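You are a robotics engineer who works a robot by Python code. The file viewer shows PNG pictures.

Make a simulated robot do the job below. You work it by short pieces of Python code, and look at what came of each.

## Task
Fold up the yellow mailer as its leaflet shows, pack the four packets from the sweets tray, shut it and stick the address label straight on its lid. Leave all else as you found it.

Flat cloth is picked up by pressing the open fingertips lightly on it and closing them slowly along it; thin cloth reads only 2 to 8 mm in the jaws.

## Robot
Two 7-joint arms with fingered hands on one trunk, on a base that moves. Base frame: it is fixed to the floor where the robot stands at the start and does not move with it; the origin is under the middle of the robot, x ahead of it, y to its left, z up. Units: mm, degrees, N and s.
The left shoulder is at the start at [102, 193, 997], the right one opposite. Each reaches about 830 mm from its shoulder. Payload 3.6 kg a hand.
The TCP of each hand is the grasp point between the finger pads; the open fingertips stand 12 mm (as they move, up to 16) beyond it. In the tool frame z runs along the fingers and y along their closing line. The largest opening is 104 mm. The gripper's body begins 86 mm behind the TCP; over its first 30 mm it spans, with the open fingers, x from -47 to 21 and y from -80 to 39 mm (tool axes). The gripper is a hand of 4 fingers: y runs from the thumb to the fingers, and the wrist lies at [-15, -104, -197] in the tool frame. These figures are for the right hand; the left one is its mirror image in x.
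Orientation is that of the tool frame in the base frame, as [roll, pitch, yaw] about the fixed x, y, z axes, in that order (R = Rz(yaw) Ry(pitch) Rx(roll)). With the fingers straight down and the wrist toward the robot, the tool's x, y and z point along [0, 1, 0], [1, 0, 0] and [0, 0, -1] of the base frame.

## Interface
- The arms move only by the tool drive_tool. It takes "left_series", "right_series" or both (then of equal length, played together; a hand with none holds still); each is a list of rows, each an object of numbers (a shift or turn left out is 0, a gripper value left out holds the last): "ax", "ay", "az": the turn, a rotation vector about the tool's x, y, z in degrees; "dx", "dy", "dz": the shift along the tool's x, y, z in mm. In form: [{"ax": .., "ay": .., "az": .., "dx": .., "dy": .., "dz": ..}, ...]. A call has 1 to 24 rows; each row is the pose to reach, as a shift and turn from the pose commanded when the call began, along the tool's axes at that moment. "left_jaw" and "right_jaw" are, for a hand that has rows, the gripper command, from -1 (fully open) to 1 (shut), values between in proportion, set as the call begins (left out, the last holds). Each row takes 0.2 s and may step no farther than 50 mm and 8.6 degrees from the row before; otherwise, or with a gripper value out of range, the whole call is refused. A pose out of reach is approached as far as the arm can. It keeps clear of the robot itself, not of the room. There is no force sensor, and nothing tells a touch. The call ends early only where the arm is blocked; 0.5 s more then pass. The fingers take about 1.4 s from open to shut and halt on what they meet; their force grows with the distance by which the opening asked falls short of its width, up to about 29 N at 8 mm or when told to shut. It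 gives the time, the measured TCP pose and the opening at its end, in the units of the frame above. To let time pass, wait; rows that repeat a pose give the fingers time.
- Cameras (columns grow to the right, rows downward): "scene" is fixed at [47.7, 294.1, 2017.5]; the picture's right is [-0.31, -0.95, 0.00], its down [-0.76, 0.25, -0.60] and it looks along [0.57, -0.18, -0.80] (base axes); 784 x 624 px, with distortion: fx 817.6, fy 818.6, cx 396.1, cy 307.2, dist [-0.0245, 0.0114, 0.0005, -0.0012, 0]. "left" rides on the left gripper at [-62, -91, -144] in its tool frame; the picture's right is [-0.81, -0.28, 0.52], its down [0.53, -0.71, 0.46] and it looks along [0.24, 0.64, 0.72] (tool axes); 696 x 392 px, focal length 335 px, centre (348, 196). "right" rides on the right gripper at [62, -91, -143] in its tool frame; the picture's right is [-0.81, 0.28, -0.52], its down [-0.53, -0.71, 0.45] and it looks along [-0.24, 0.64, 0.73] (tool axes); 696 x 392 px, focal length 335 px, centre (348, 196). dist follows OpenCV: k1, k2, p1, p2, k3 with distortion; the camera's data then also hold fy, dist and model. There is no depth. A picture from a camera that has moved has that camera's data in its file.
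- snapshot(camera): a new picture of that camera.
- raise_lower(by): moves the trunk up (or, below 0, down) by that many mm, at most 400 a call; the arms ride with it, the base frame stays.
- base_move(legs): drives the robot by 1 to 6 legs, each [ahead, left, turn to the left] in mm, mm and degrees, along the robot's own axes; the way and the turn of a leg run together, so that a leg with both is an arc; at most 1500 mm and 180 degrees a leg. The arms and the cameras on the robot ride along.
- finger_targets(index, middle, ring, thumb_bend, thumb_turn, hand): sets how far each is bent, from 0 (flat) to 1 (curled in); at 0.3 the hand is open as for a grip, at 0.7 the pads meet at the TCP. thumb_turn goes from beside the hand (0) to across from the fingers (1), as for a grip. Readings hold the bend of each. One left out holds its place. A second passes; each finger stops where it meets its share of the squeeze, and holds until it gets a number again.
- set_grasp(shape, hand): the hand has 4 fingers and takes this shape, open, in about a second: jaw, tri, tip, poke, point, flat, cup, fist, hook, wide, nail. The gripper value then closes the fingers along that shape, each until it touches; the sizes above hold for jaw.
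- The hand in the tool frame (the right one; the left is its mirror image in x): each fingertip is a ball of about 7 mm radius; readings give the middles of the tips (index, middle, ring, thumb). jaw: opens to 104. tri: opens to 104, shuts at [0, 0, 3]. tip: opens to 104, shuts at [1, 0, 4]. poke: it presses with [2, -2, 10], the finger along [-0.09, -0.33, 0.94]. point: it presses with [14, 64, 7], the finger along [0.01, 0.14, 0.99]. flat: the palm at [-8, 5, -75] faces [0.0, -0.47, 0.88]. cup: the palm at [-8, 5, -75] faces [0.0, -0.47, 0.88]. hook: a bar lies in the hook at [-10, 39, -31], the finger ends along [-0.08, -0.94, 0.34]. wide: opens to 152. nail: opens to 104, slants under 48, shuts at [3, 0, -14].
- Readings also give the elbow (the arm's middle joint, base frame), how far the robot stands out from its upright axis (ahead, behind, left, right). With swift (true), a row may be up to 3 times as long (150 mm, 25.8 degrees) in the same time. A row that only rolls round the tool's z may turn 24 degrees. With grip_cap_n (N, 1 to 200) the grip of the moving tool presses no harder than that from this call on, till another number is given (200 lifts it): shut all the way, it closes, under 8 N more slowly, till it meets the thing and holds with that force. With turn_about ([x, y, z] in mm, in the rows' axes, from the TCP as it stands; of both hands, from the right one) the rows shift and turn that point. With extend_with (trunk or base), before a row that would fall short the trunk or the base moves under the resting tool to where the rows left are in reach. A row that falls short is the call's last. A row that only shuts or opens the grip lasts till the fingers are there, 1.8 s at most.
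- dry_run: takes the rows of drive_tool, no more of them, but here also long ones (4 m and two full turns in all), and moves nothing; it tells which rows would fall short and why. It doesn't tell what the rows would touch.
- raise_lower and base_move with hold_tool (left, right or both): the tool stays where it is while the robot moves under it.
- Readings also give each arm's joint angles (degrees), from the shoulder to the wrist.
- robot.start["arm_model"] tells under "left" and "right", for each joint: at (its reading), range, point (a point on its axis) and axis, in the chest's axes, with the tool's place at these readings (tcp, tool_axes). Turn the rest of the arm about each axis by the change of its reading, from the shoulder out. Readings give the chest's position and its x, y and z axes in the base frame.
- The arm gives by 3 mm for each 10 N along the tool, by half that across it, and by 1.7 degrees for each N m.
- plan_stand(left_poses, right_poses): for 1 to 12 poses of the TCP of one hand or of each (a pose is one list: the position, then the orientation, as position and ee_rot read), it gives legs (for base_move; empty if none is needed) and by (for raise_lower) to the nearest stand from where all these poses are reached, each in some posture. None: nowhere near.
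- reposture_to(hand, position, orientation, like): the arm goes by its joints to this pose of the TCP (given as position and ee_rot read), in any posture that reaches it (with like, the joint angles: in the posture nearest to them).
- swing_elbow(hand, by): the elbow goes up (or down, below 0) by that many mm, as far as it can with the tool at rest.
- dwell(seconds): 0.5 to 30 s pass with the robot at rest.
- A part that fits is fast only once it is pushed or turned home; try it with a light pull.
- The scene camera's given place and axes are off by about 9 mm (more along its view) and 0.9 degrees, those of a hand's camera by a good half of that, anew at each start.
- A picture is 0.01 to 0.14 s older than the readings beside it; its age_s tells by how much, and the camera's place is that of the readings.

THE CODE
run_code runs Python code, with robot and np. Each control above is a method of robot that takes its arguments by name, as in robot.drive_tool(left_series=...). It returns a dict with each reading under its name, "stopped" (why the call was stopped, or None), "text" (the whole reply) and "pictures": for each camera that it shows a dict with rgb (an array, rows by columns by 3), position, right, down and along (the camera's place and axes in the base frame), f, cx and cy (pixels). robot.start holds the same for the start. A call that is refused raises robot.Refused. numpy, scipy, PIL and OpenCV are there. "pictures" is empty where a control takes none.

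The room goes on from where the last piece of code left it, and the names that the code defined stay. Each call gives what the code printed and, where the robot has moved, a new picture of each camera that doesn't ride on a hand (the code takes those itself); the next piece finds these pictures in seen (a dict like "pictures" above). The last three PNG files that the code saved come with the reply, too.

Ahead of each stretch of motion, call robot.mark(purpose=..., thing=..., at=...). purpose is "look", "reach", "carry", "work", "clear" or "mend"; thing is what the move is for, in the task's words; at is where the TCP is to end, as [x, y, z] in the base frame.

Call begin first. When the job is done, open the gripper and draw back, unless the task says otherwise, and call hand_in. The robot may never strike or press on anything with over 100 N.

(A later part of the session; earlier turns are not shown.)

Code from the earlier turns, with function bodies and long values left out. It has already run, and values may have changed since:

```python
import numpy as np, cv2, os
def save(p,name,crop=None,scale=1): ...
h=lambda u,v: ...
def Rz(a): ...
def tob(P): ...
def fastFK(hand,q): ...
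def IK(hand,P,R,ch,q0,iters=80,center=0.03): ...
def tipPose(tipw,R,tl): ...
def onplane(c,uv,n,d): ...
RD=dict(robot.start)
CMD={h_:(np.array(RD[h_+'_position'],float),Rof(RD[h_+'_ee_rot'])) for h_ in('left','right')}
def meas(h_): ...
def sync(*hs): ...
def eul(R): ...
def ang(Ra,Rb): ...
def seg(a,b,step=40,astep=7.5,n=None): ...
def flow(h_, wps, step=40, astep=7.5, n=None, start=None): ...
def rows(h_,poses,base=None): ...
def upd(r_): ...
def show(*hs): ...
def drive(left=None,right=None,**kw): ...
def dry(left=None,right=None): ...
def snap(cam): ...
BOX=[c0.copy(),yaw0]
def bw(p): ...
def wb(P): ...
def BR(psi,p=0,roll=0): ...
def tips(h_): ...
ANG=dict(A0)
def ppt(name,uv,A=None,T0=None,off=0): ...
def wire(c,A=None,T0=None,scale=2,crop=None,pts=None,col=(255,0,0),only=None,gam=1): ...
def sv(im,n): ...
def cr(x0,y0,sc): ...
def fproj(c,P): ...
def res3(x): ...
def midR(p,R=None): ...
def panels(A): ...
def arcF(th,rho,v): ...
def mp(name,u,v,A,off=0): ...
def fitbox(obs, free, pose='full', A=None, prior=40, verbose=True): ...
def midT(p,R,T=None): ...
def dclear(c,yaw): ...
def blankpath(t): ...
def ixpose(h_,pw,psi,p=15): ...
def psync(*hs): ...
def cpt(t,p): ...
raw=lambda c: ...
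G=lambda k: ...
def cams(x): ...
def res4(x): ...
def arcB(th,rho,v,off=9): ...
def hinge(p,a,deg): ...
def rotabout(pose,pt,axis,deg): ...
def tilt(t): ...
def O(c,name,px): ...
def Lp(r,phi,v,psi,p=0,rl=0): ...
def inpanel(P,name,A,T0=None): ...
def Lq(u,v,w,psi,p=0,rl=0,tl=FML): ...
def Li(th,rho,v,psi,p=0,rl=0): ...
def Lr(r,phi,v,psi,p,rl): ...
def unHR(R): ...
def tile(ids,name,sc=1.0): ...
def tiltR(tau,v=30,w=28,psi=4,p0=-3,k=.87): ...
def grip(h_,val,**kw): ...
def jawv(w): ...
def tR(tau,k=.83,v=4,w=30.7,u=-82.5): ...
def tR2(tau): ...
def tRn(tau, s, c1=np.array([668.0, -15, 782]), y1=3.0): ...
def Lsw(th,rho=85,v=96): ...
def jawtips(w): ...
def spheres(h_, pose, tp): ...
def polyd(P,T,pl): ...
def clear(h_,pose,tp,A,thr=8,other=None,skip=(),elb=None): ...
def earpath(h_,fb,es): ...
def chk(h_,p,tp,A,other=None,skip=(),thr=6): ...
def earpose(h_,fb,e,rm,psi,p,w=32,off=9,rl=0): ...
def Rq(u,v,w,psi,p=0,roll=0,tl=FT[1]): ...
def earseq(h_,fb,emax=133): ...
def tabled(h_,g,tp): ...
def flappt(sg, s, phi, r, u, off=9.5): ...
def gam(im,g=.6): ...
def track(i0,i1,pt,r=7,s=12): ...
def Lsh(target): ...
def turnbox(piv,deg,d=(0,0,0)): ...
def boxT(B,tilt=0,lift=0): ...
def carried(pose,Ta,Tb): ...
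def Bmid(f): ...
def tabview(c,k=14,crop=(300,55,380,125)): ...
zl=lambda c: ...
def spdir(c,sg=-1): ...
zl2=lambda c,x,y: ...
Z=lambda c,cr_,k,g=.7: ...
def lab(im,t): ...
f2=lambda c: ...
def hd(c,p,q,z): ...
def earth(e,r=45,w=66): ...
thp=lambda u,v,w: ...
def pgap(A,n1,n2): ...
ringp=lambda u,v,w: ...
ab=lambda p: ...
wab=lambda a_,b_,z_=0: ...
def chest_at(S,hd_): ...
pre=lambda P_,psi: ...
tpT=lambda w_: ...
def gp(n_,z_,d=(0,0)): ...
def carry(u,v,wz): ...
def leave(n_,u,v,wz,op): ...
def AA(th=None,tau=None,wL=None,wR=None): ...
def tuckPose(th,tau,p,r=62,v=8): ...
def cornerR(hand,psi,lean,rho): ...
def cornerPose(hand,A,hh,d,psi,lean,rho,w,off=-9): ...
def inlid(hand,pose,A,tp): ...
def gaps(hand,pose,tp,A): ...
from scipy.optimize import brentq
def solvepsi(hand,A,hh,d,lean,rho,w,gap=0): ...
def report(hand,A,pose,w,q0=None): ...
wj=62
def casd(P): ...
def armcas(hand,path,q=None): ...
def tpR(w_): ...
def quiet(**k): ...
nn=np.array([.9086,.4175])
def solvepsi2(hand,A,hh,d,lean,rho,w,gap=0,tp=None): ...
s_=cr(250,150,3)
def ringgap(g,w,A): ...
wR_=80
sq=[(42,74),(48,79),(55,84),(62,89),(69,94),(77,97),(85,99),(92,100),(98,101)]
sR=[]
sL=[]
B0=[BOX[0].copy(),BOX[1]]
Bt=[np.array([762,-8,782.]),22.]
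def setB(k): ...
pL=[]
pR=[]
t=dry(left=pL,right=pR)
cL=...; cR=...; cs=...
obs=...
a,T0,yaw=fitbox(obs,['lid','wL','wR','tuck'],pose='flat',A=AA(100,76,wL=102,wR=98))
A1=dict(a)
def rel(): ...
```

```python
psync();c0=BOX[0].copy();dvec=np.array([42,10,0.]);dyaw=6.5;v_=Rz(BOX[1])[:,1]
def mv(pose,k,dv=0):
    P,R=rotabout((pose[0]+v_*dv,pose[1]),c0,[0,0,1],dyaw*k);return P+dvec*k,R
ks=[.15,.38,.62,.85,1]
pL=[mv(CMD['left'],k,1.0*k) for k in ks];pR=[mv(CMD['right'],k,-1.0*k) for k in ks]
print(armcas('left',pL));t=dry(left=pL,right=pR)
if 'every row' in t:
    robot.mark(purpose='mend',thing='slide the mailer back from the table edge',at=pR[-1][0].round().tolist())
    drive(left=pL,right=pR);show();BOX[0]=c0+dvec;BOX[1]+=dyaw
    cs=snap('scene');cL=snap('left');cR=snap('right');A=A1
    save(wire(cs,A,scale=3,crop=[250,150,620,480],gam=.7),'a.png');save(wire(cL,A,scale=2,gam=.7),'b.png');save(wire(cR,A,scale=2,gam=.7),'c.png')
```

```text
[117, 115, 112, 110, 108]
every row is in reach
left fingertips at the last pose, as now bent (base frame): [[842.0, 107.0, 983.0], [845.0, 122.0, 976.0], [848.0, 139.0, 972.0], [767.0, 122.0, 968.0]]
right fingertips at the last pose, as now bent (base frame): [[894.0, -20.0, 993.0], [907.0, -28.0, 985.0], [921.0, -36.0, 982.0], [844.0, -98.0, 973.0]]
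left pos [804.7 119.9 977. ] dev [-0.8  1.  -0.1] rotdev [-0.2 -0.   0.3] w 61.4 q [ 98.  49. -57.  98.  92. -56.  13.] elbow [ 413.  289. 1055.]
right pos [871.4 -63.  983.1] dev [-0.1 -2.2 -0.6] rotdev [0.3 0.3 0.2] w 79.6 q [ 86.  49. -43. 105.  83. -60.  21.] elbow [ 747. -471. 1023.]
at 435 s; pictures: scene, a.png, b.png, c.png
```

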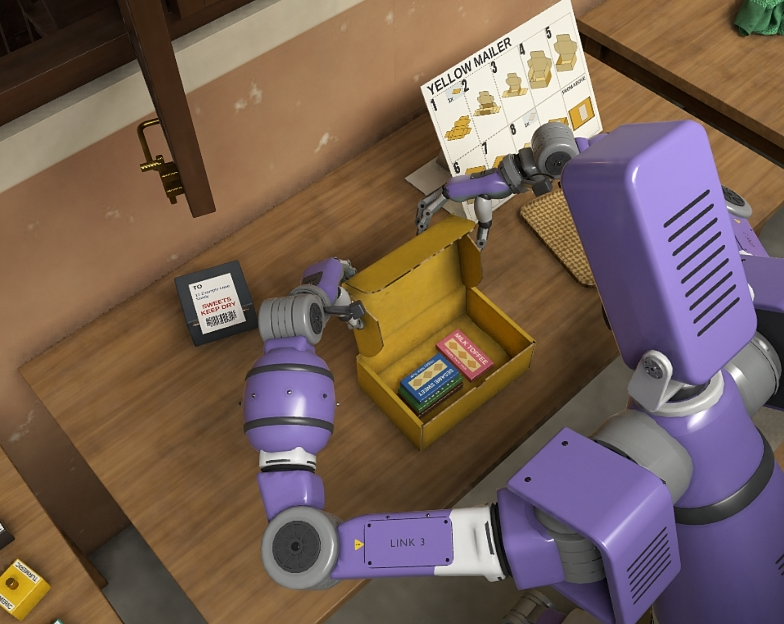

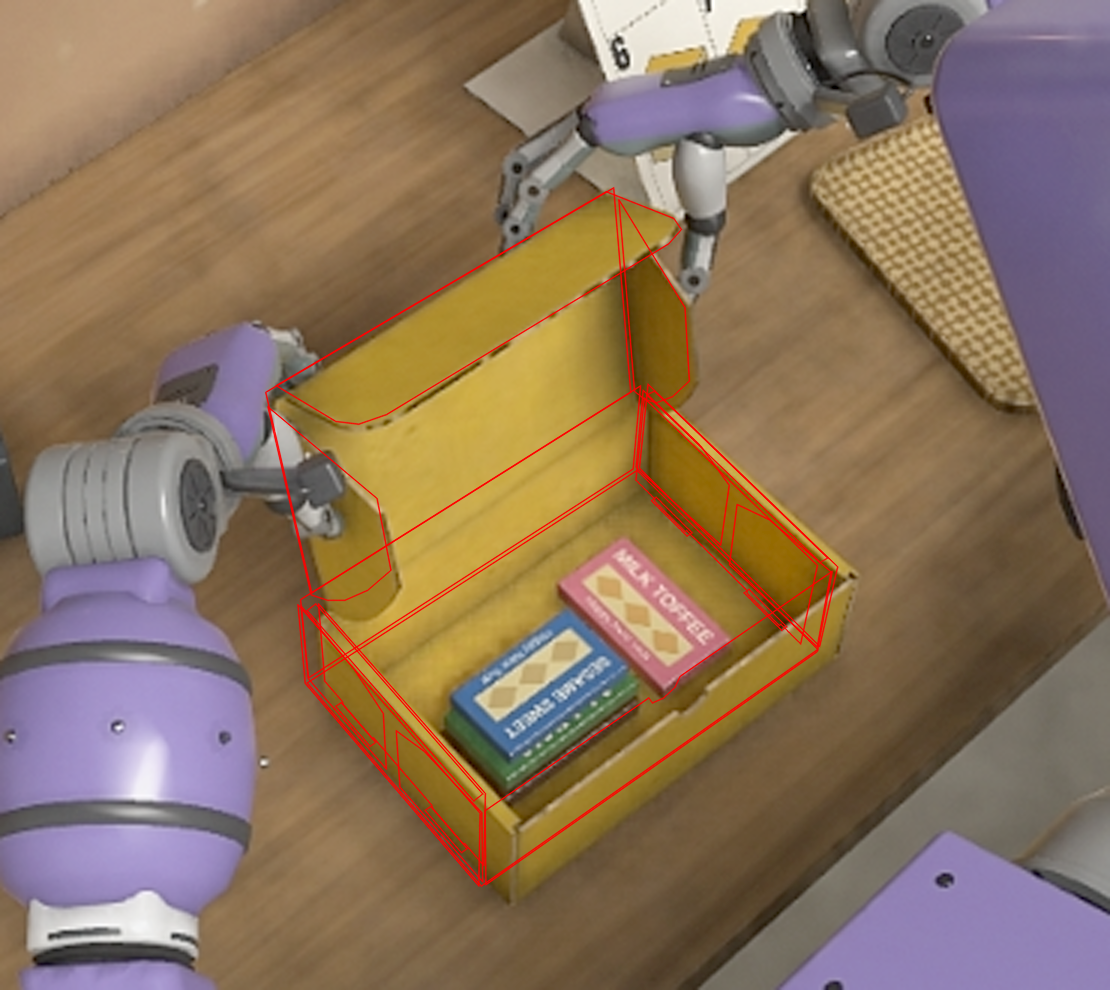

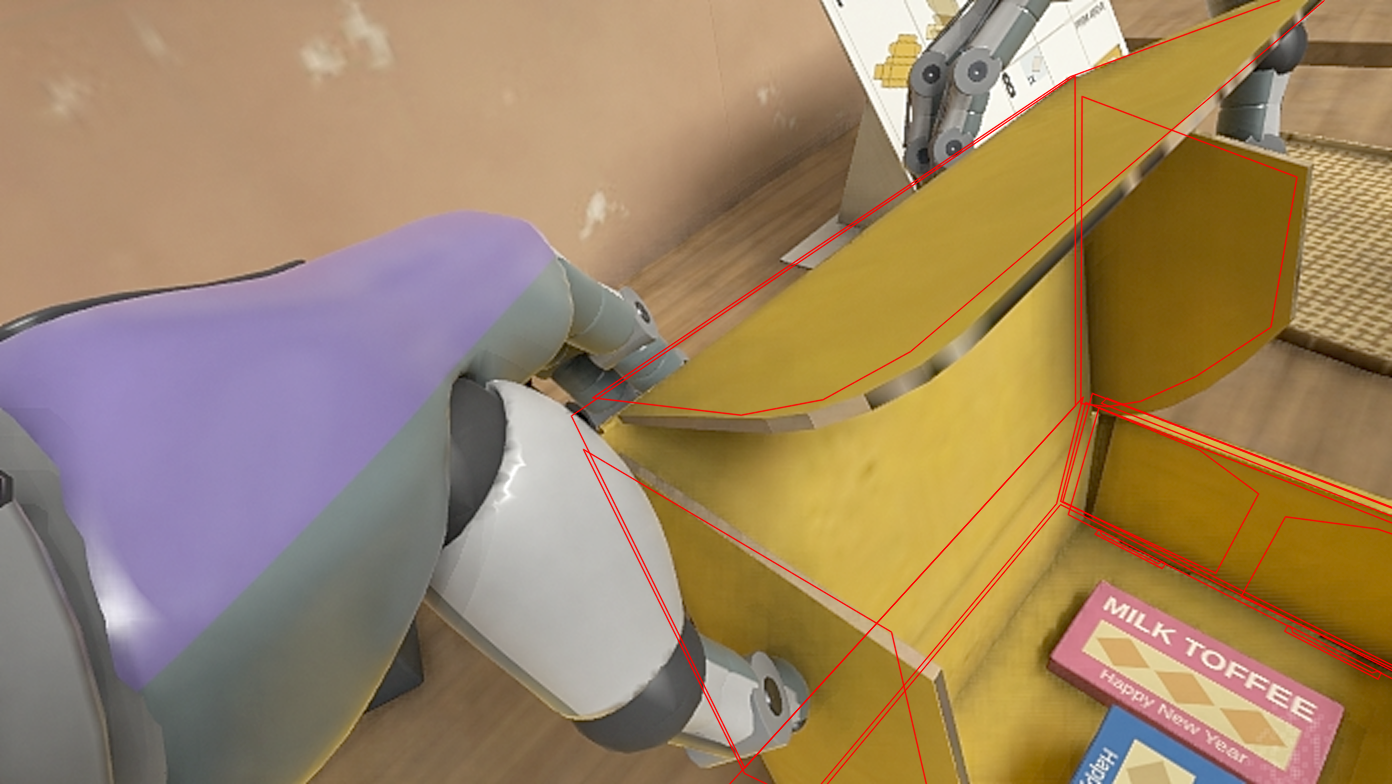

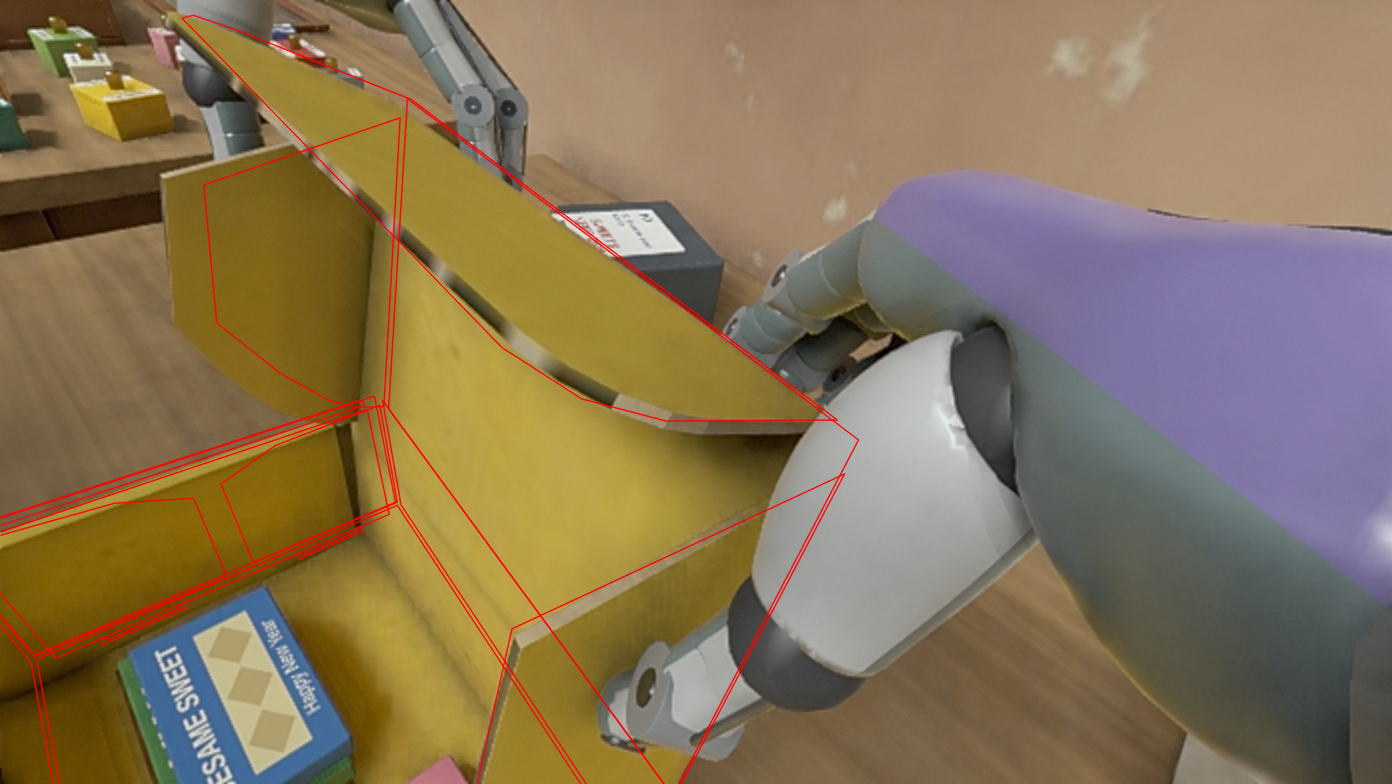

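```python
BOX[0]=np.array([738,-18,782.]);BOX[1]=21
obs=[(cs,'F',(-162,-122),s_(850,578)),(cs,'F',(-162,122),s_(519,832)),(cs,'F',(-162,11),s_(673,713)),(cs,'F',(-162,-11),s_(704,690)),(cs,'wR',(283.5,-186),s_(690,302)),(cs,'wR',(230,-186),s_(695,378)),(cs,'sL',(81,206.5),s_(317,630)),(cs,'wL',(283.5,186),s_(390,518)),(cs,'wL',(230,186),s_(402,588)),
(cR,'wR',(283.5,-186),h(513,637)),(cR,'wL',(283.5,186),h(163,177)),(cR,'wL',(230,186),h(175,322)),(cR,'base',(81.3,117),h(357,527)),(cR,'tuck',(392.5,-90),h(510,333)),
(cL,'wL',(283.5,186),h(942,668)),(cL,'wR',(283.5,-186),h(1307,168)),(cL,'wR',(230,-186),h(1292,320)),(cL,'base',(81.3,-117),h(1088,514)),(cL,'tuck',(315.5,108.5),h(622,421))]
a,T0,yaw=fitbox(obs,['lid','wL','wR','tuck'],pose='flat',A=AA(103,76,wL=102,wR=100))
save(wire(cs,a,T0,scale=3,crop=[250,150,620,480],gam=.7),'a.png');save(wire(cL,a,T0,scale=2,gam=.7),'b.png');save(wire(cR,a,T0,scale=2,gam=.7),'c.png')
print([round((T0[0]+T0[1]@np.array([x,y,0]))[:2]@nn-496.9) for x,y in((-84,-127),(-84,127))]);print(RD['left_fingertips'],RD['right_fingertips'])
BOX[0]=T0[0].copy();BOX[1]=yaw;A1=dict(a);rel()
```

```text
pos [740.3 -14.5 782.2] roll,pitch [ 0. -0.] yaw 21.6 {'lid': (-13.4, 0.3), 'wL': (98.8, 0.5), 'wR': (101.6, 0.5), 'tuck': (74.7, 0.4)}
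res [1.1 1.3 1.6 1.4 0.7 1.6 1.1 2.9 1.6 2.1 1.6 3.  6.4 2.5 0.6 1.6 1.2 9.4 4.2]
[79, 93]
[[-6.1, 38.3, 3.9], [10.7, 38.5, 3.8], [28.1, 38.0, -0.1], [0.1, -39.9, 3.3]] [[6.7, 47.5, 4.8], [-11.3, 46.9, 3.6], [-27.3, 47.9, -0.1], [0.1, -47.7, 3.0]]
R [[135.0, -54.0, -23.0], [130.0, -41.0, -34.0], [129.0, -28.0, -45.0], [98.0, 1.0, 45.0]] L [[127.0, -39.0, -25.0], [122.0, -27.0, -35.0], [120.0, -12.0, -44.0], [97.0, 3.0, 34.0]]
at 435 s; pictures: a.png, b.png, c.png
```

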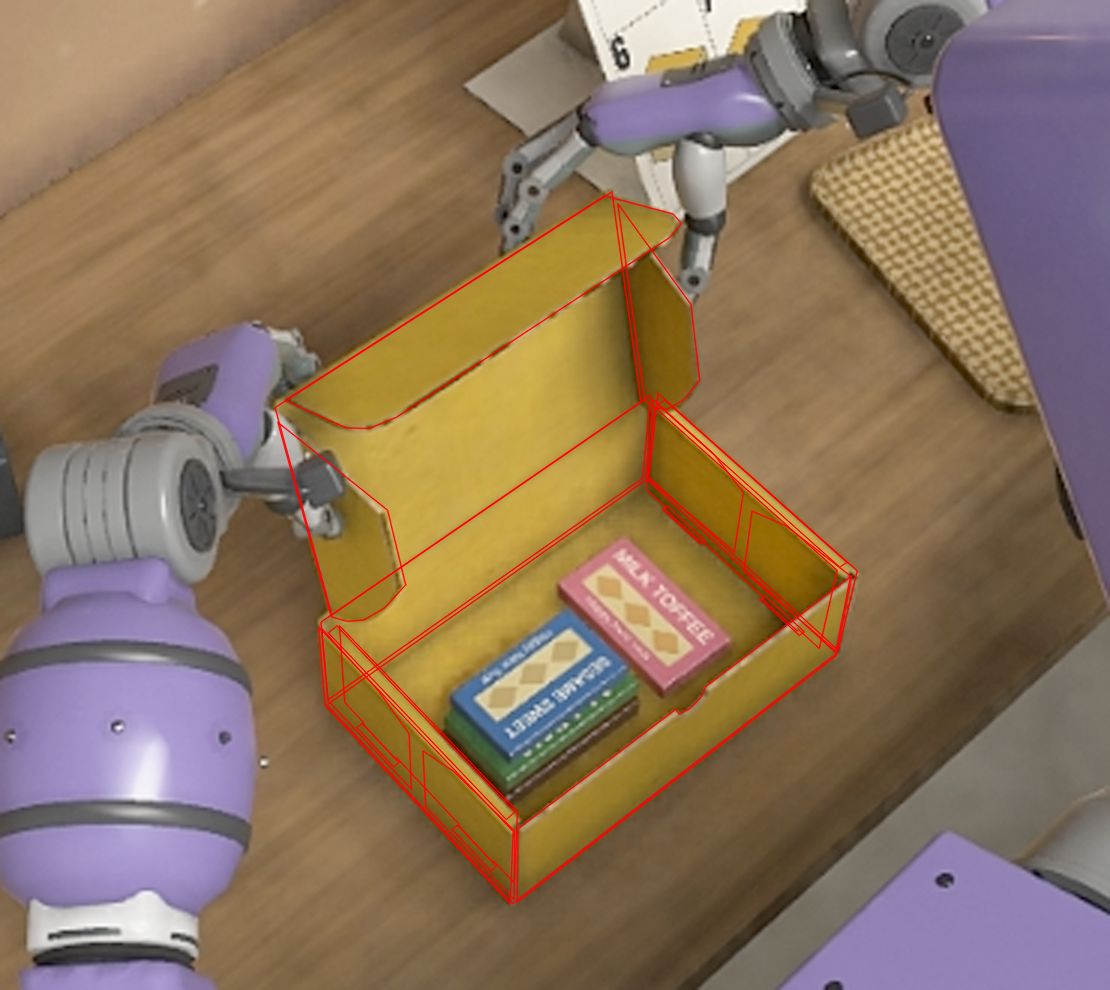

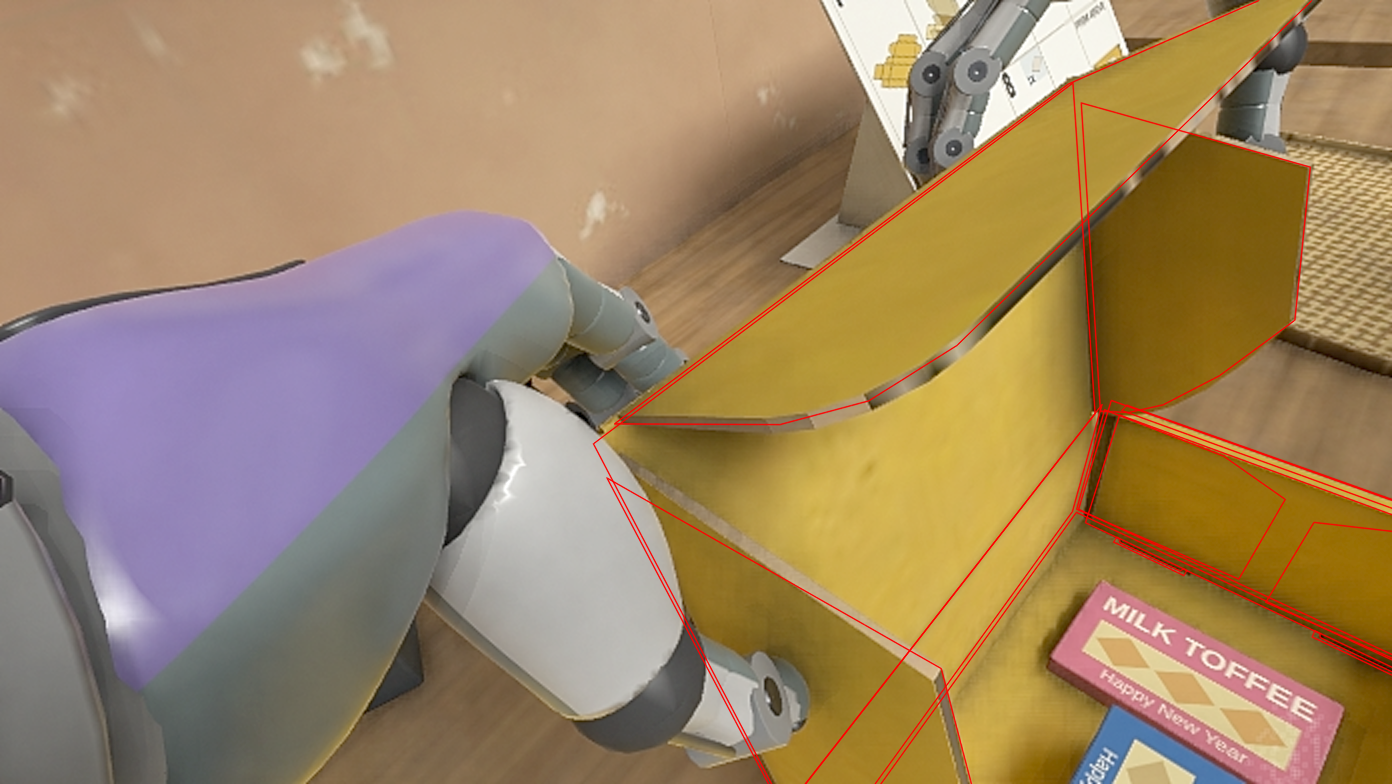

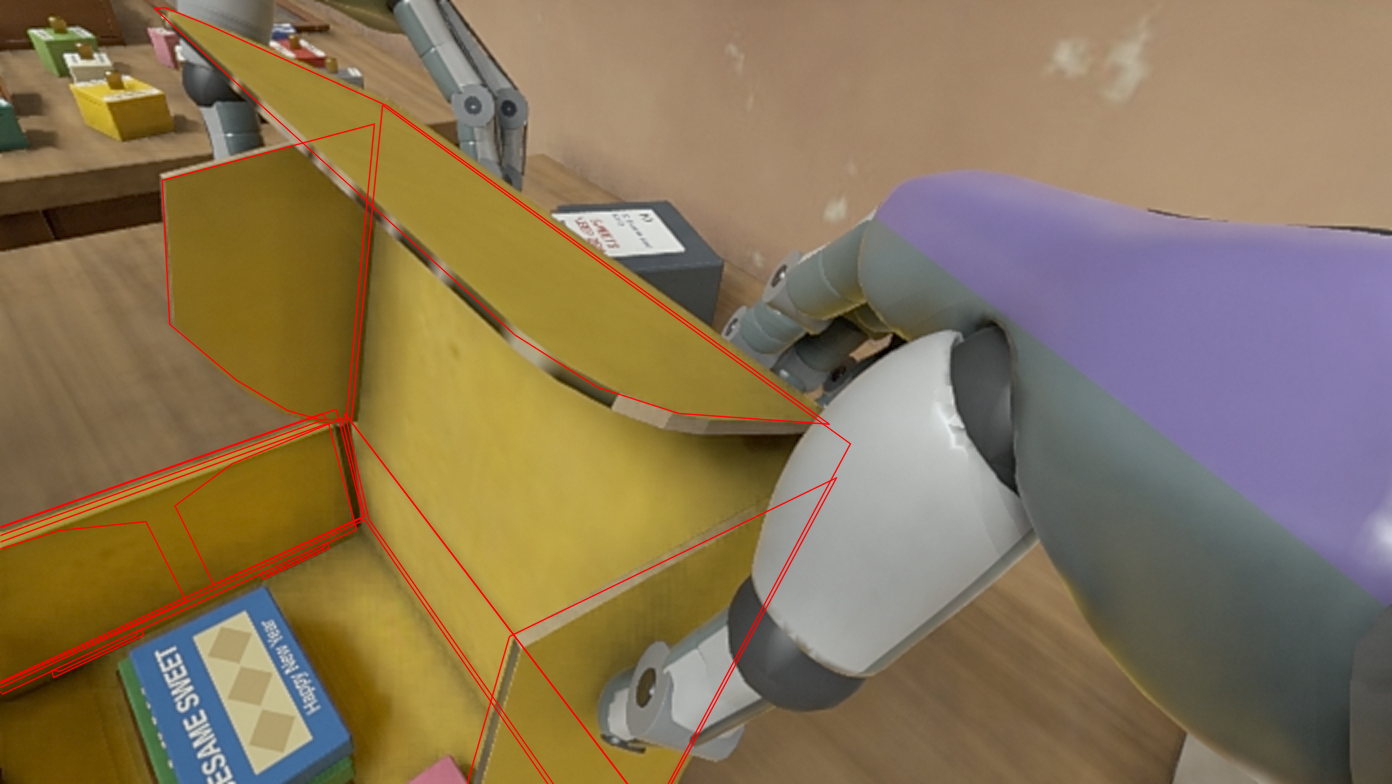

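```python
BOX[0][2]=782;psync()
def low(hand,th,hh,d,lean,rho,phi=99,gap=0):
    w=wj if hand=='left' else wR_;A=AA(th,75,wL=phi,wR=phi)
    f=lambda ps:inlid(hand,cornerPose(hand,A,hh,d,ps,lean,rho,w),A,jawtips(w))[:3,2].max()+9+gap
    pss=np.arange(10,125,5.);fs=np.array([f(p) for p in pss]);i=np.where((fs[:-1]<0)&(fs[1:]>=0))[0][0];ps=brentq(f,pss[i],pss[i+1])
    return cornerPose(hand,A,hh,d,ps,lean,rho,w),ps,A,w
plan=[(100,99,36,45,-6,10),(95,100,40,45,-4,4),(90,99,43,45,-2,0),(85,97,44,45,0,0),(80,94,44,45,2,0),(75,91,44,45,4,0)]
pL=[];pR=[];qq={h_:RD[h_+'_joint angles'] for h_ in('left','right')}
for th,hh,dL,dR,rho,gap in plan:
    for hand,d,lean,p in(('left',dL,30,pL),('right',dR,28,pR)):
        g,ps,A,w=low(hand,th,hh,d,lean,rho,gap=gap);p.append(g);print(hand,th,round(ps),end='');qq[hand]=report(hand,A,g,w,qq[hand])
print([round(ang(a[1],b[1]),1) for a,b in zip([CMD['left']]+pL,pL)],[round(ang(a[1],b[1]),1) for a,b in zip([CMD['right']]+pR,pR)])
t=dry(left=pL,right=pR)
```

```text
left 100 35  tcp [ 97. 102. 198.] idx [127. -38. -19.] thumb w 188  wL:thumb 6 | q [ 88.  48. -45.  99.  92. -60.  10.] e 0.0
right 100 40  tcp [ 93. -93. 202.] idx [134. -55. -19.] thumb w 189  wR:thumb 5 | q [ 86.  51. -44. 107.  86. -58.  17.] e 0.0
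left 95 39  tcp [ 82. 100. 199.] idx [127. -42. -13.] thumb w 187  lid:indextip 8 wL:thumb 6 | q [ 83.  48. -39. 103.  92. -60.   6.] e 0.0
right 95 46  tcp [ 80. -90. 203.] idx [134. -61. -13.] thumb w 187  lid:indextip 6 wR:thumb 5 | q [ 83.  52. -41. 109.  89. -57.   9.] e 0.0
left 90 41  tcp [ 69.  98. 197.] idx [124. -45.  -9.] thumb w 183  lid:indextip 4 wL:thumb 6 | q [ 79.  49. -36. 106.  92. -60.   3.] e 0.0
right 90 51  tcp [ 68. -87. 201.] idx [133. -65.  -9.] thumb w 183  lid:indextip 2 tuck:index 7 wR:thumb 5 | q [ 79.  52. -37. 112.  90. -56.   3.] e 0.0
left 85 42  tcp [ 59.  98. 191.] idx [119. -45.  -9.] thumb w 176  lid:indextip 4 tuck:index 9 wL:thumb 6 | q [ 75.  50. -34. 110.  91. -58.   2.] e 0.0
right 85 52  tcp [ 58. -87. 196.] idx [128. -67.  -9.] thumb w 176  lid:indextip 3 tuck:index 8 wR:thumb 5 | q [ 75.  53. -35. 115.  89. -55.   1.] e 0.0
left 80 43  tcp [ 50.  98. 185.] idx [114. -46.  -9.] thumb w 168  lid:indextip 5 tuck:index 8 wL:thumb 6 | q [ 71.  51. -32. 112.  90. -56.  -1.] e 0.0
right 80 53  tcp [ 49. -86. 189.] idx [123. -68.  -9.] thumb w 168  lid:indextip 3 tuck:index 8 wR:thumb 5 | q [ 72.  53. -34. 117.  88. -53.  -1.] e 0.0
left 75 44  tcp [ 43.  97. 177.] idx [109. -47.  -9.] thumb w 160  lid:palm 3 tuck:palm 5 wL:thumb 6 | q [ 67.  51. -29. 114.  89. -55.  -3.] e 0.0
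right 75 54  tcp [ 41. -86. 182.] idx [118. -68.  -9.] thumb w 160  lid:indextip 4 tuck:palm 6 wR:thumb 5 | q [ 69.  54. -32. 119.  87. -51.  -3.] e 0.0
[np.float64(4.4), np.float64(5.1), np.float64(3.9), np.float64(2.1), np.float64(2.8), np.float64(2.7)] [np.float64(4.0), np.float64(7.5), np.float64(5.6), np.float64(2.8), np.float64(2.8), np.float64(2.7)]
every row is in reach
left fingertips at the last pose, as now bent (base frame): [[777.0, 73.0, 974.0], [784.0, 87.0, 968.0], [791.0, 103.0, 967.0], [712.0, 102.0, 942.0]]
right fingertips at the last pose, as now bent (base frame): [[816.0, -34.0, 983.0], [833.0, -37.0, 979.0], [849.0, -41.0, 980.0], [798.0, -118.0, 943.0]]
at 435 s; pictures: scene
```

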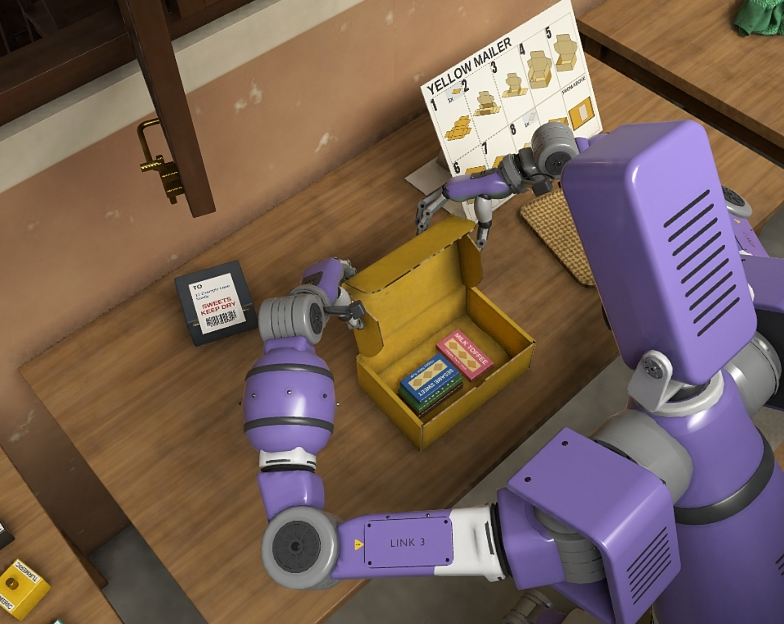

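```python
robot.mark(purpose='work',thing='lid of the mailer, with both wings held in',at=pR[-1][0].round().tolist())
drive(left=pL,right=pR);show()
cs=snap('scene');cL=snap('left');cR=snap('right');A=AA(75,75,wL=101,wR=101)
save(wire(cs,A,scale=3,crop=[250,150,620,480],gam=.7),'a.png');save(wire(cL,A,scale=2,gam=.7),'b.png');save(wire(cR,A,scale=2,gam=.7),'c.png')
```

```text
left pos [744.   90.5 959.6] dev [-0.3 -1.   0.1] rotdev [0.2 0.1 0.1] w 61.2 q [ 84.  61. -52. 114.  98. -40.  -4.] elbow [ 338.  300. 1041.]
right pos [810.4 -77.9 964.7] dev [0.1 1.2 0.7] rotdev [ 0.1 -0.2  0.3] w 79.2 q [ 74.  58. -40. 119.  89. -46.  -3.] elbow [ 715. -517. 1008.]
at 436 s; pictures: scene, a.png, b.png, c.png
```

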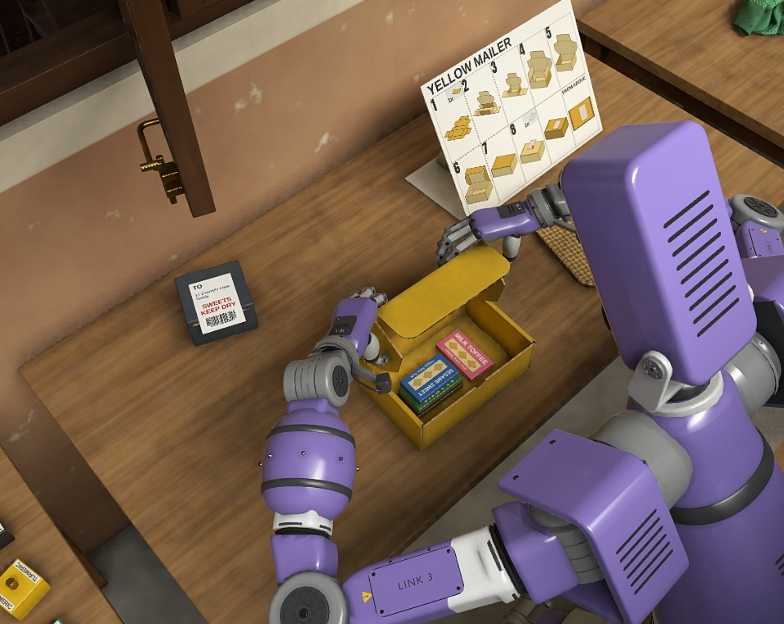

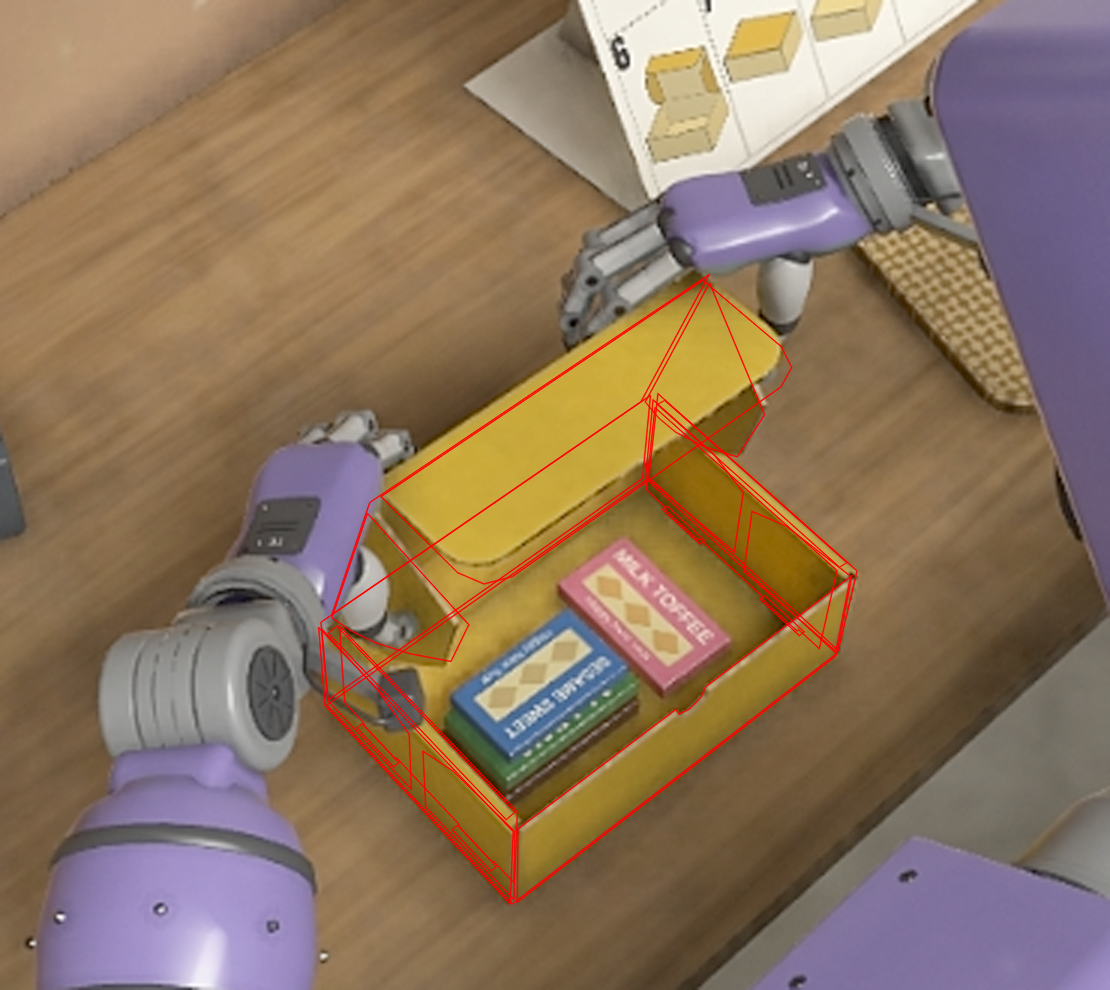

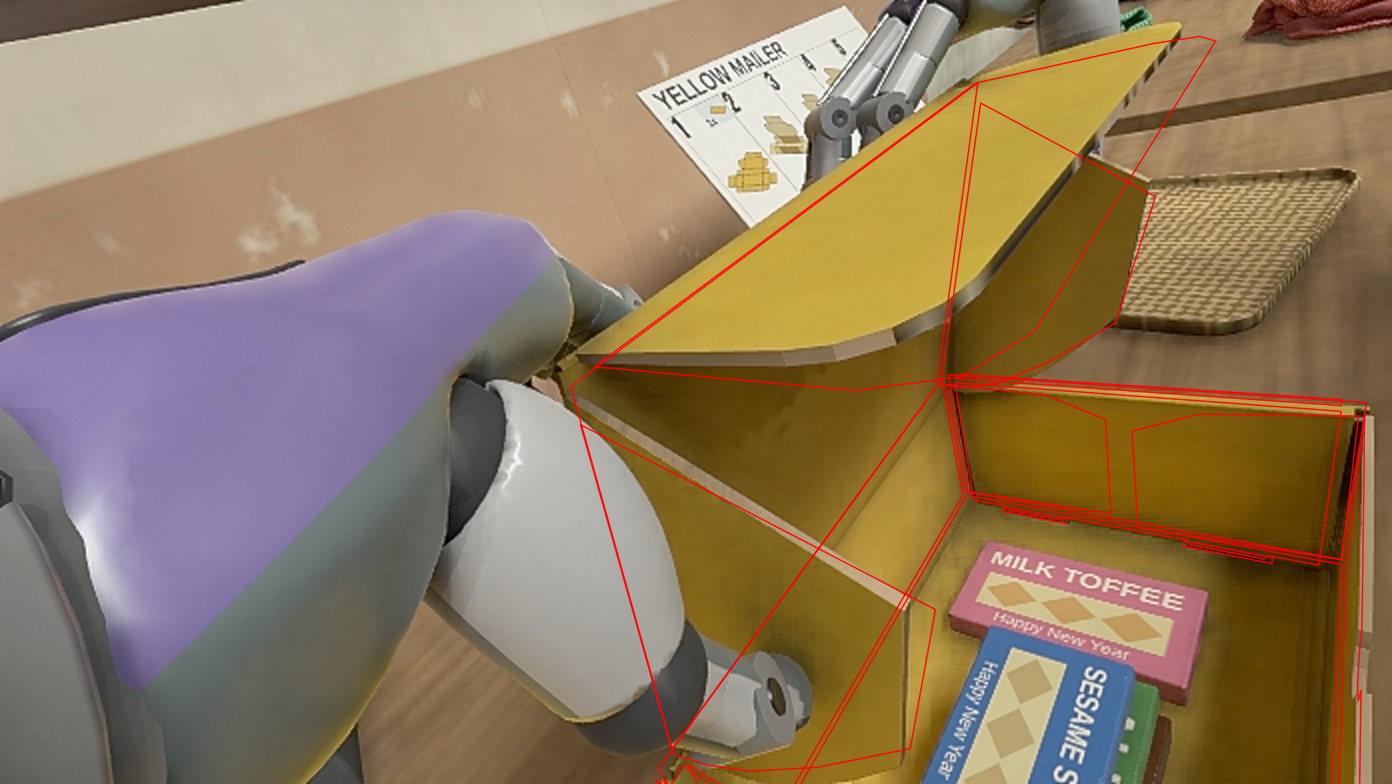

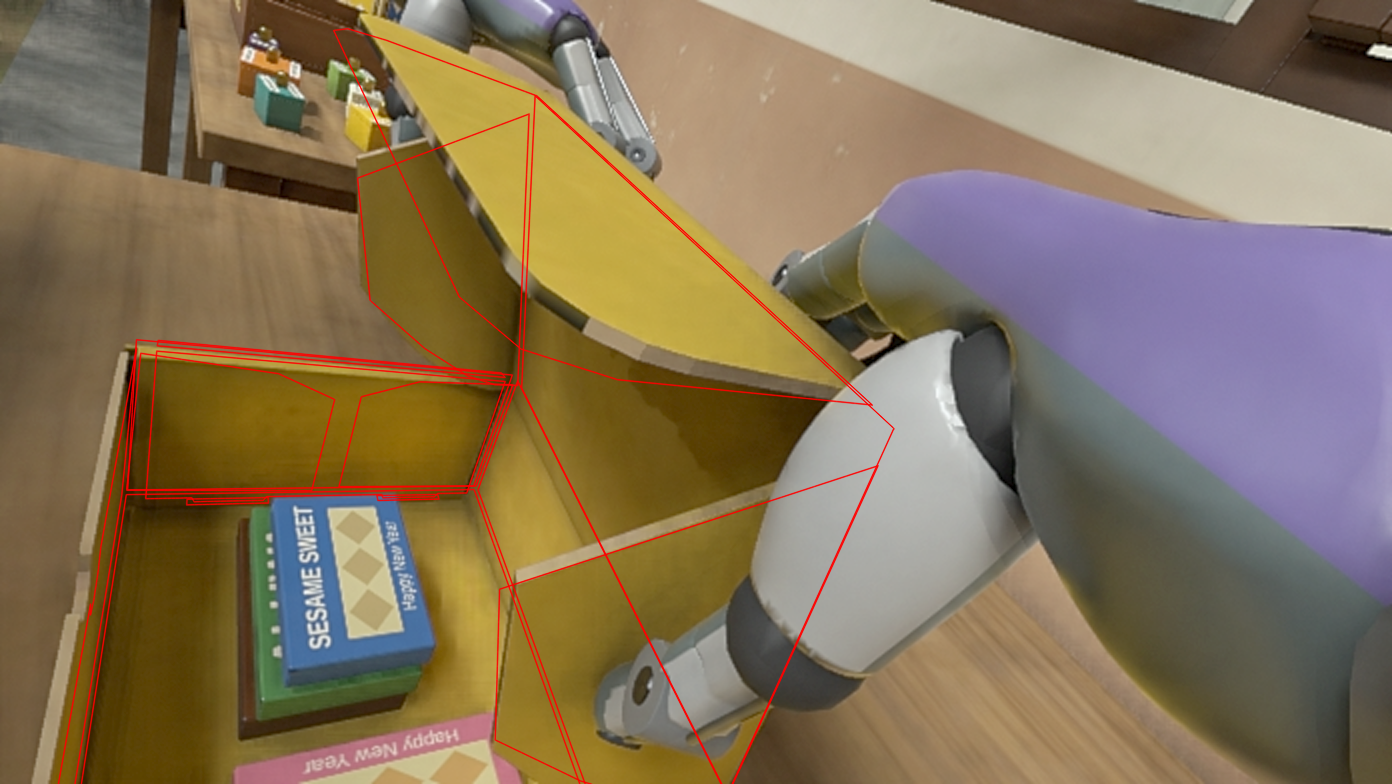

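```python
obs=[(cs,'F',(-162,-122),s_(850,578)),(cs,'F',(-162,122),s_(519,832)),(cs,'F',(-162,11),s_(673,713)),(cs,'F',(-162,-11),s_(704,690)),(cs,'wL',(283.5,186),s_(458,620)),(cs,'wL',(230,186),s_(447,661)),(cs,'wR',(283.5,-186),s_(763,405)),
(cR,'wR',(283.5,-186),h(516,569)),(cR,'wR',(230,-186),h(499,735)),(cR,'wL',(283.5,186),h(358,160)),(cR,'wL',(230,186),h(363,285)),(cR,'base',(81.3,117),h(470,494)),(cR,'tuck',(392.5,-90),h(524,290)),(cR,'F',(-162,122),h(128,354)),(cR,'F',(-162,11),h(91,554)),
(cL,'wL',(283.5,186),h(910,600)),(cL,'wL',(230,186),h(905,762)),(cL,'wR',(283.5,-186),h(1147,183)),(cL,'wR',(230,-186),h(1120,317)),(cL,'base',(81.3,-117),h(970,497)),(cL,'F',(-162,-122),h(1366,417))]
a,T0,yaw=fitbox(obs,['lid','wL','wR','tuck','B'],pose='flat',A=AA(78,75,wL=99,wR=100))
save(wire(cL,a,T0,scale=2,gam=.7),'b.png');save(wire(cR,a,T0,scale=2,gam=.7),'c.png')
print(RD['left_fingertips'],RD['right_fingertips']);Bk=[BOX[0].copy(),BOX[1]]
BOX[0]=T0[0].copy();BOX[1]=yaw;A1=dict(a);rel();print('theta',180-a['B']-a['lid'])
```

```text
pos [738.9 -15.7 779.9] roll,pitch [0.2 0. ] yaw 21.82 {'lid': (8.1, 0.7), 'wL': (96.1, 0.6), 'wR': (101.1, 0.7), 'tuck': (77.3, 0.5), 'B': (92.2, 0.4)}
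res [1.3 0.9 1.9 1.6 0.4 1.2 0.6 5.3 1.7 2.5 0.8 2.9 4.4 1.  0.5 1.6 1.9 1.3 2.7 4.9 1.4]
[[-5.6, 38.6, 4.6], [10.7, 38.5, 3.8], [28.1, 38.0, -0.1], [-0.8, -39.0, 2.5]] [[6.7, 47.5, 4.8], [-11.3, 46.9, 3.6], [-27.3, 47.9, -0.1], [1.0, -47.9, 3.2]]
R [[119.0, -71.0, -5.0], [114.0, -61.0, -19.0], [112.0, -52.0, -32.0], [88.0, 1.0, 49.0]] L [[110.0, -48.0, -6.0], [103.0, -38.0, -17.0], [99.0, -25.0, -28.0], [89.0, 3.0, 49.0]]
theta 79.68567051849034
at 436 s; pictures: b.png, c.png
```

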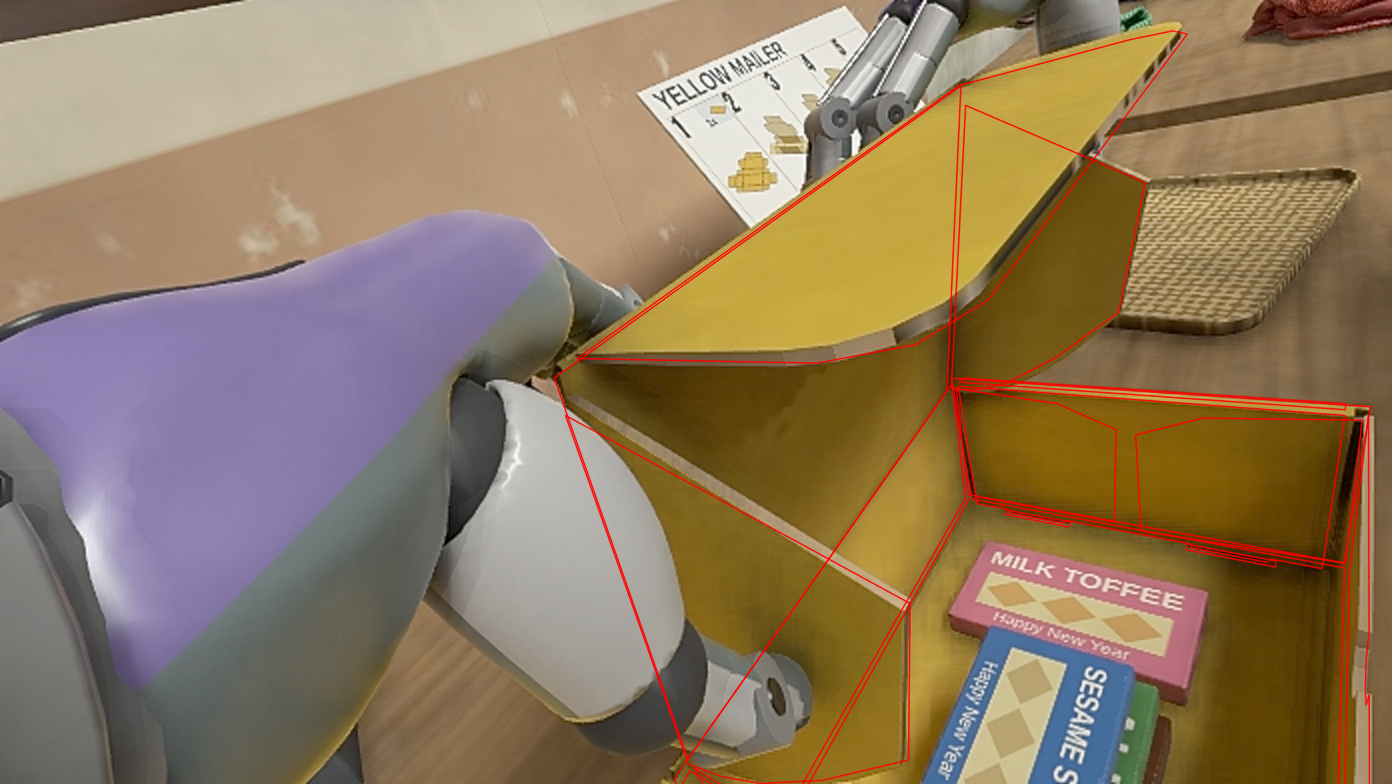

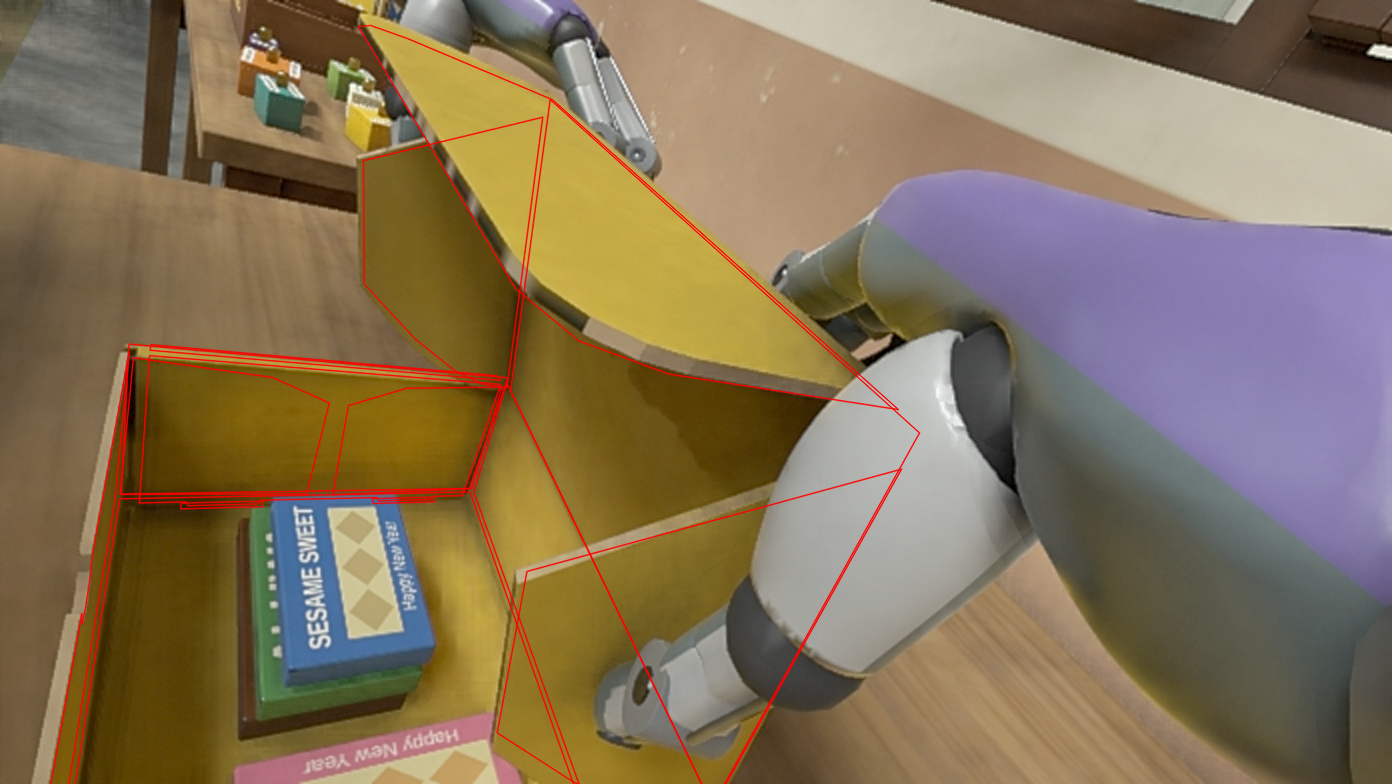

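```python
BOX[0]=np.array([739.4,-15.3,781.]);BOX[1]=21.7;ANG['B']=91.7;psync()
plan=[(74,90,48,6),(68,90,48,8),(62,90,48,11),(56,91,48,14),(50,92,48,17),(44,93,47,20),(38,95,46,23)]
pL=[];pR=[];qq={h_:RD[h_+'_joint angles'] for h_ in('left','right')}
for th,hh,d,rho in plan:
    for hand,lean,p,phi in(('left',30,pL,99),('right',30,pR,99.5)):
        g,ps,A,w=low(hand,th,hh,d,lean,rho,phi=phi,gap=-2.5);p.append(g);print(hand,th,round(ps),end='');qq[hand]=report(hand,A,g,w,qq[hand])
t=dry(left=pL,right=pR)
if 'every row' in t:
    drive(left=pL[:4],right=pR[:4]);show()
    cs=snap('scene');cL=snap('left');cR=snap('right');A=AA(56,76,wL=99,wR=100)
    save(wire(cs,A,scale=3,crop=[250,150,620,480],gam=.7),'a.png');save(wire(cL,A,scale=2,gam=.7),'b.png');save(wire(cR,A,scale=2,gam=.7),'c.png')
```

```text
left 74 42  tcp [ 35.  97. 175.] idx [108. -46.  -7.] thumb w 157  lid:palm 1 tuck:palm 3 wL:thumb 6 | q [ 73.  60. -42. 118.  91. -42.  -0.] e 0.0
right 74 54  tcp [ 34. -86. 181.] idx [120. -68.  -7.] thumb w 157  lid:indextip 1 tuck:palm 5 wR:thumb 5 | q [ 67.  57. -33. 122.  88. -45.  -4.] e 0.0
left 68 43  tcp [ 27.  97. 168.] idx [104. -47.  -7.] thumb w 149  lid:palm 0 tuck:palm 3 wL:thumb 6 | q [ 65.  58. -34. 120.  89. -44.  -4.] e 0.0
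right 68 55  tcp [ 24. -85. 174.] idx [117. -69.  -6.] thumb w 149  lid:indextip 2 tuck:palm 3 wR:thumb 5 | q [ 62.  57. -30. 124.  86. -45.  -8.] e 0.0
left 62 44  tcp [ 19.  96. 161.] idx [102. -48.  -6.] thumb w 140  lid:palm 0 tuck:palm 3 wL:thumb 6 | q [ 58.  57. -28. 122.  87. -43.  -7.] e 0.0
right 62 57  tcp [ 16. -85. 167.] idx [115. -70.  -6.] thumb w 140  lid:indextip 2 tuck:palm 3 wR:thumb 5 | q [ 57.  57. -27. 126.  85. -43. -11.] e 0.0
left 56 45  tcp [ 11.  96. 154.] idx [100. -48.  -7.] thumb w 132  lid:palm 2 tuck:palm 5 wL:thumb 6 | q [ 52.  56. -24. 124.  86. -42. -11.] e 0.0
right 56 58  tcp [  8. -84. 160.] idx [114. -70.  -7.] thumb w 132  lid:indextip 2 tuck:palm 4 wR:thumb 5 | q [ 52.  57. -25. 128.  83. -41. -15.] e 0.0
left 50 45  tcp [  5.  96. 146.] idx [ 99. -49.  -6.] thumb w 123  lid:palm 4 tuck:palm 7 wL:thumb 6 | q [ 46.  55. -20. 126.  85. -41. -16.] e 0.0
right 50 58  tcp [  0. -84. 152.] idx [113. -71.  -7.] thumb w 123  lid:indextip 3 tuck:palm 5 wR:thumb 5 | q [ 48.  57. -23. 130.  82. -38. -19.] e 0.0
left 44 47  tcp [ -1.  95. 138.] idx [ 98. -50.  -7.] thumb w 114  lid:indextip 4 wL:thumb 6 | q [ 41.  52. -16. 127.  85. -41. -23.] e 0.0
right 44 60  tcp [ -6. -84. 143.] idx [112. -72.  -6.] thumb w 114  lid:indextip 3 tuck:palm 8 wR:thumb 5 | q [ 44.  57. -22. 131.  82. -36. -25.] e 0.0
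left 38 49  tcp [ -7.  95. 131.] idx [ 99. -51.  -7.] thumb w 105  lid:indextip 5 wL:thumb 6 | q [ 36.  49. -12. 127.  86. -42. -31.] e 0.0
right 38 62  tcp [-12. -83. 135.] idx [113. -73.  -7.] thumb w 105  lid:indextip 3 wR:thumb 5 | q [ 40.  56. -20. 132.  83. -34. -32.] e 0.0
every row is in reach
left fingertips at the last pose, as now bent (base frame): [[724.0, 48.0, 933.0], [733.0, 62.0, 932.0], [740.0, 78.0, 935.0], [674.0, 86.0, 887.0]]
right fingertips at the last pose, as now bent (base frame): [[752.0, -57.0, 941.0], [769.0, -57.0, 943.0], [784.0, -60.0, 949.0], [760.0, -134.0, 886.0]]
left pos [715.5  78.3 934.5] dev [ 1.2  0.1 -0.2] rotdev [ 0.2  0.1 -0. ] w 63.5 q [ 74.  68. -52. 124.  92. -26. -10.] elbow [ 292.  301. 1042.]
right pos [777.8 -91.7 940.8] dev [-0.  -0.8  0.2] rotdev [-0.1 -0.  -0.3] w 71.5 q [ 61.  64. -37. 129.  86. -32. -13.] elbow [ 682. -560. 1010.]
at 438 s; pictures: scene, a.png, b.png, c.png
```

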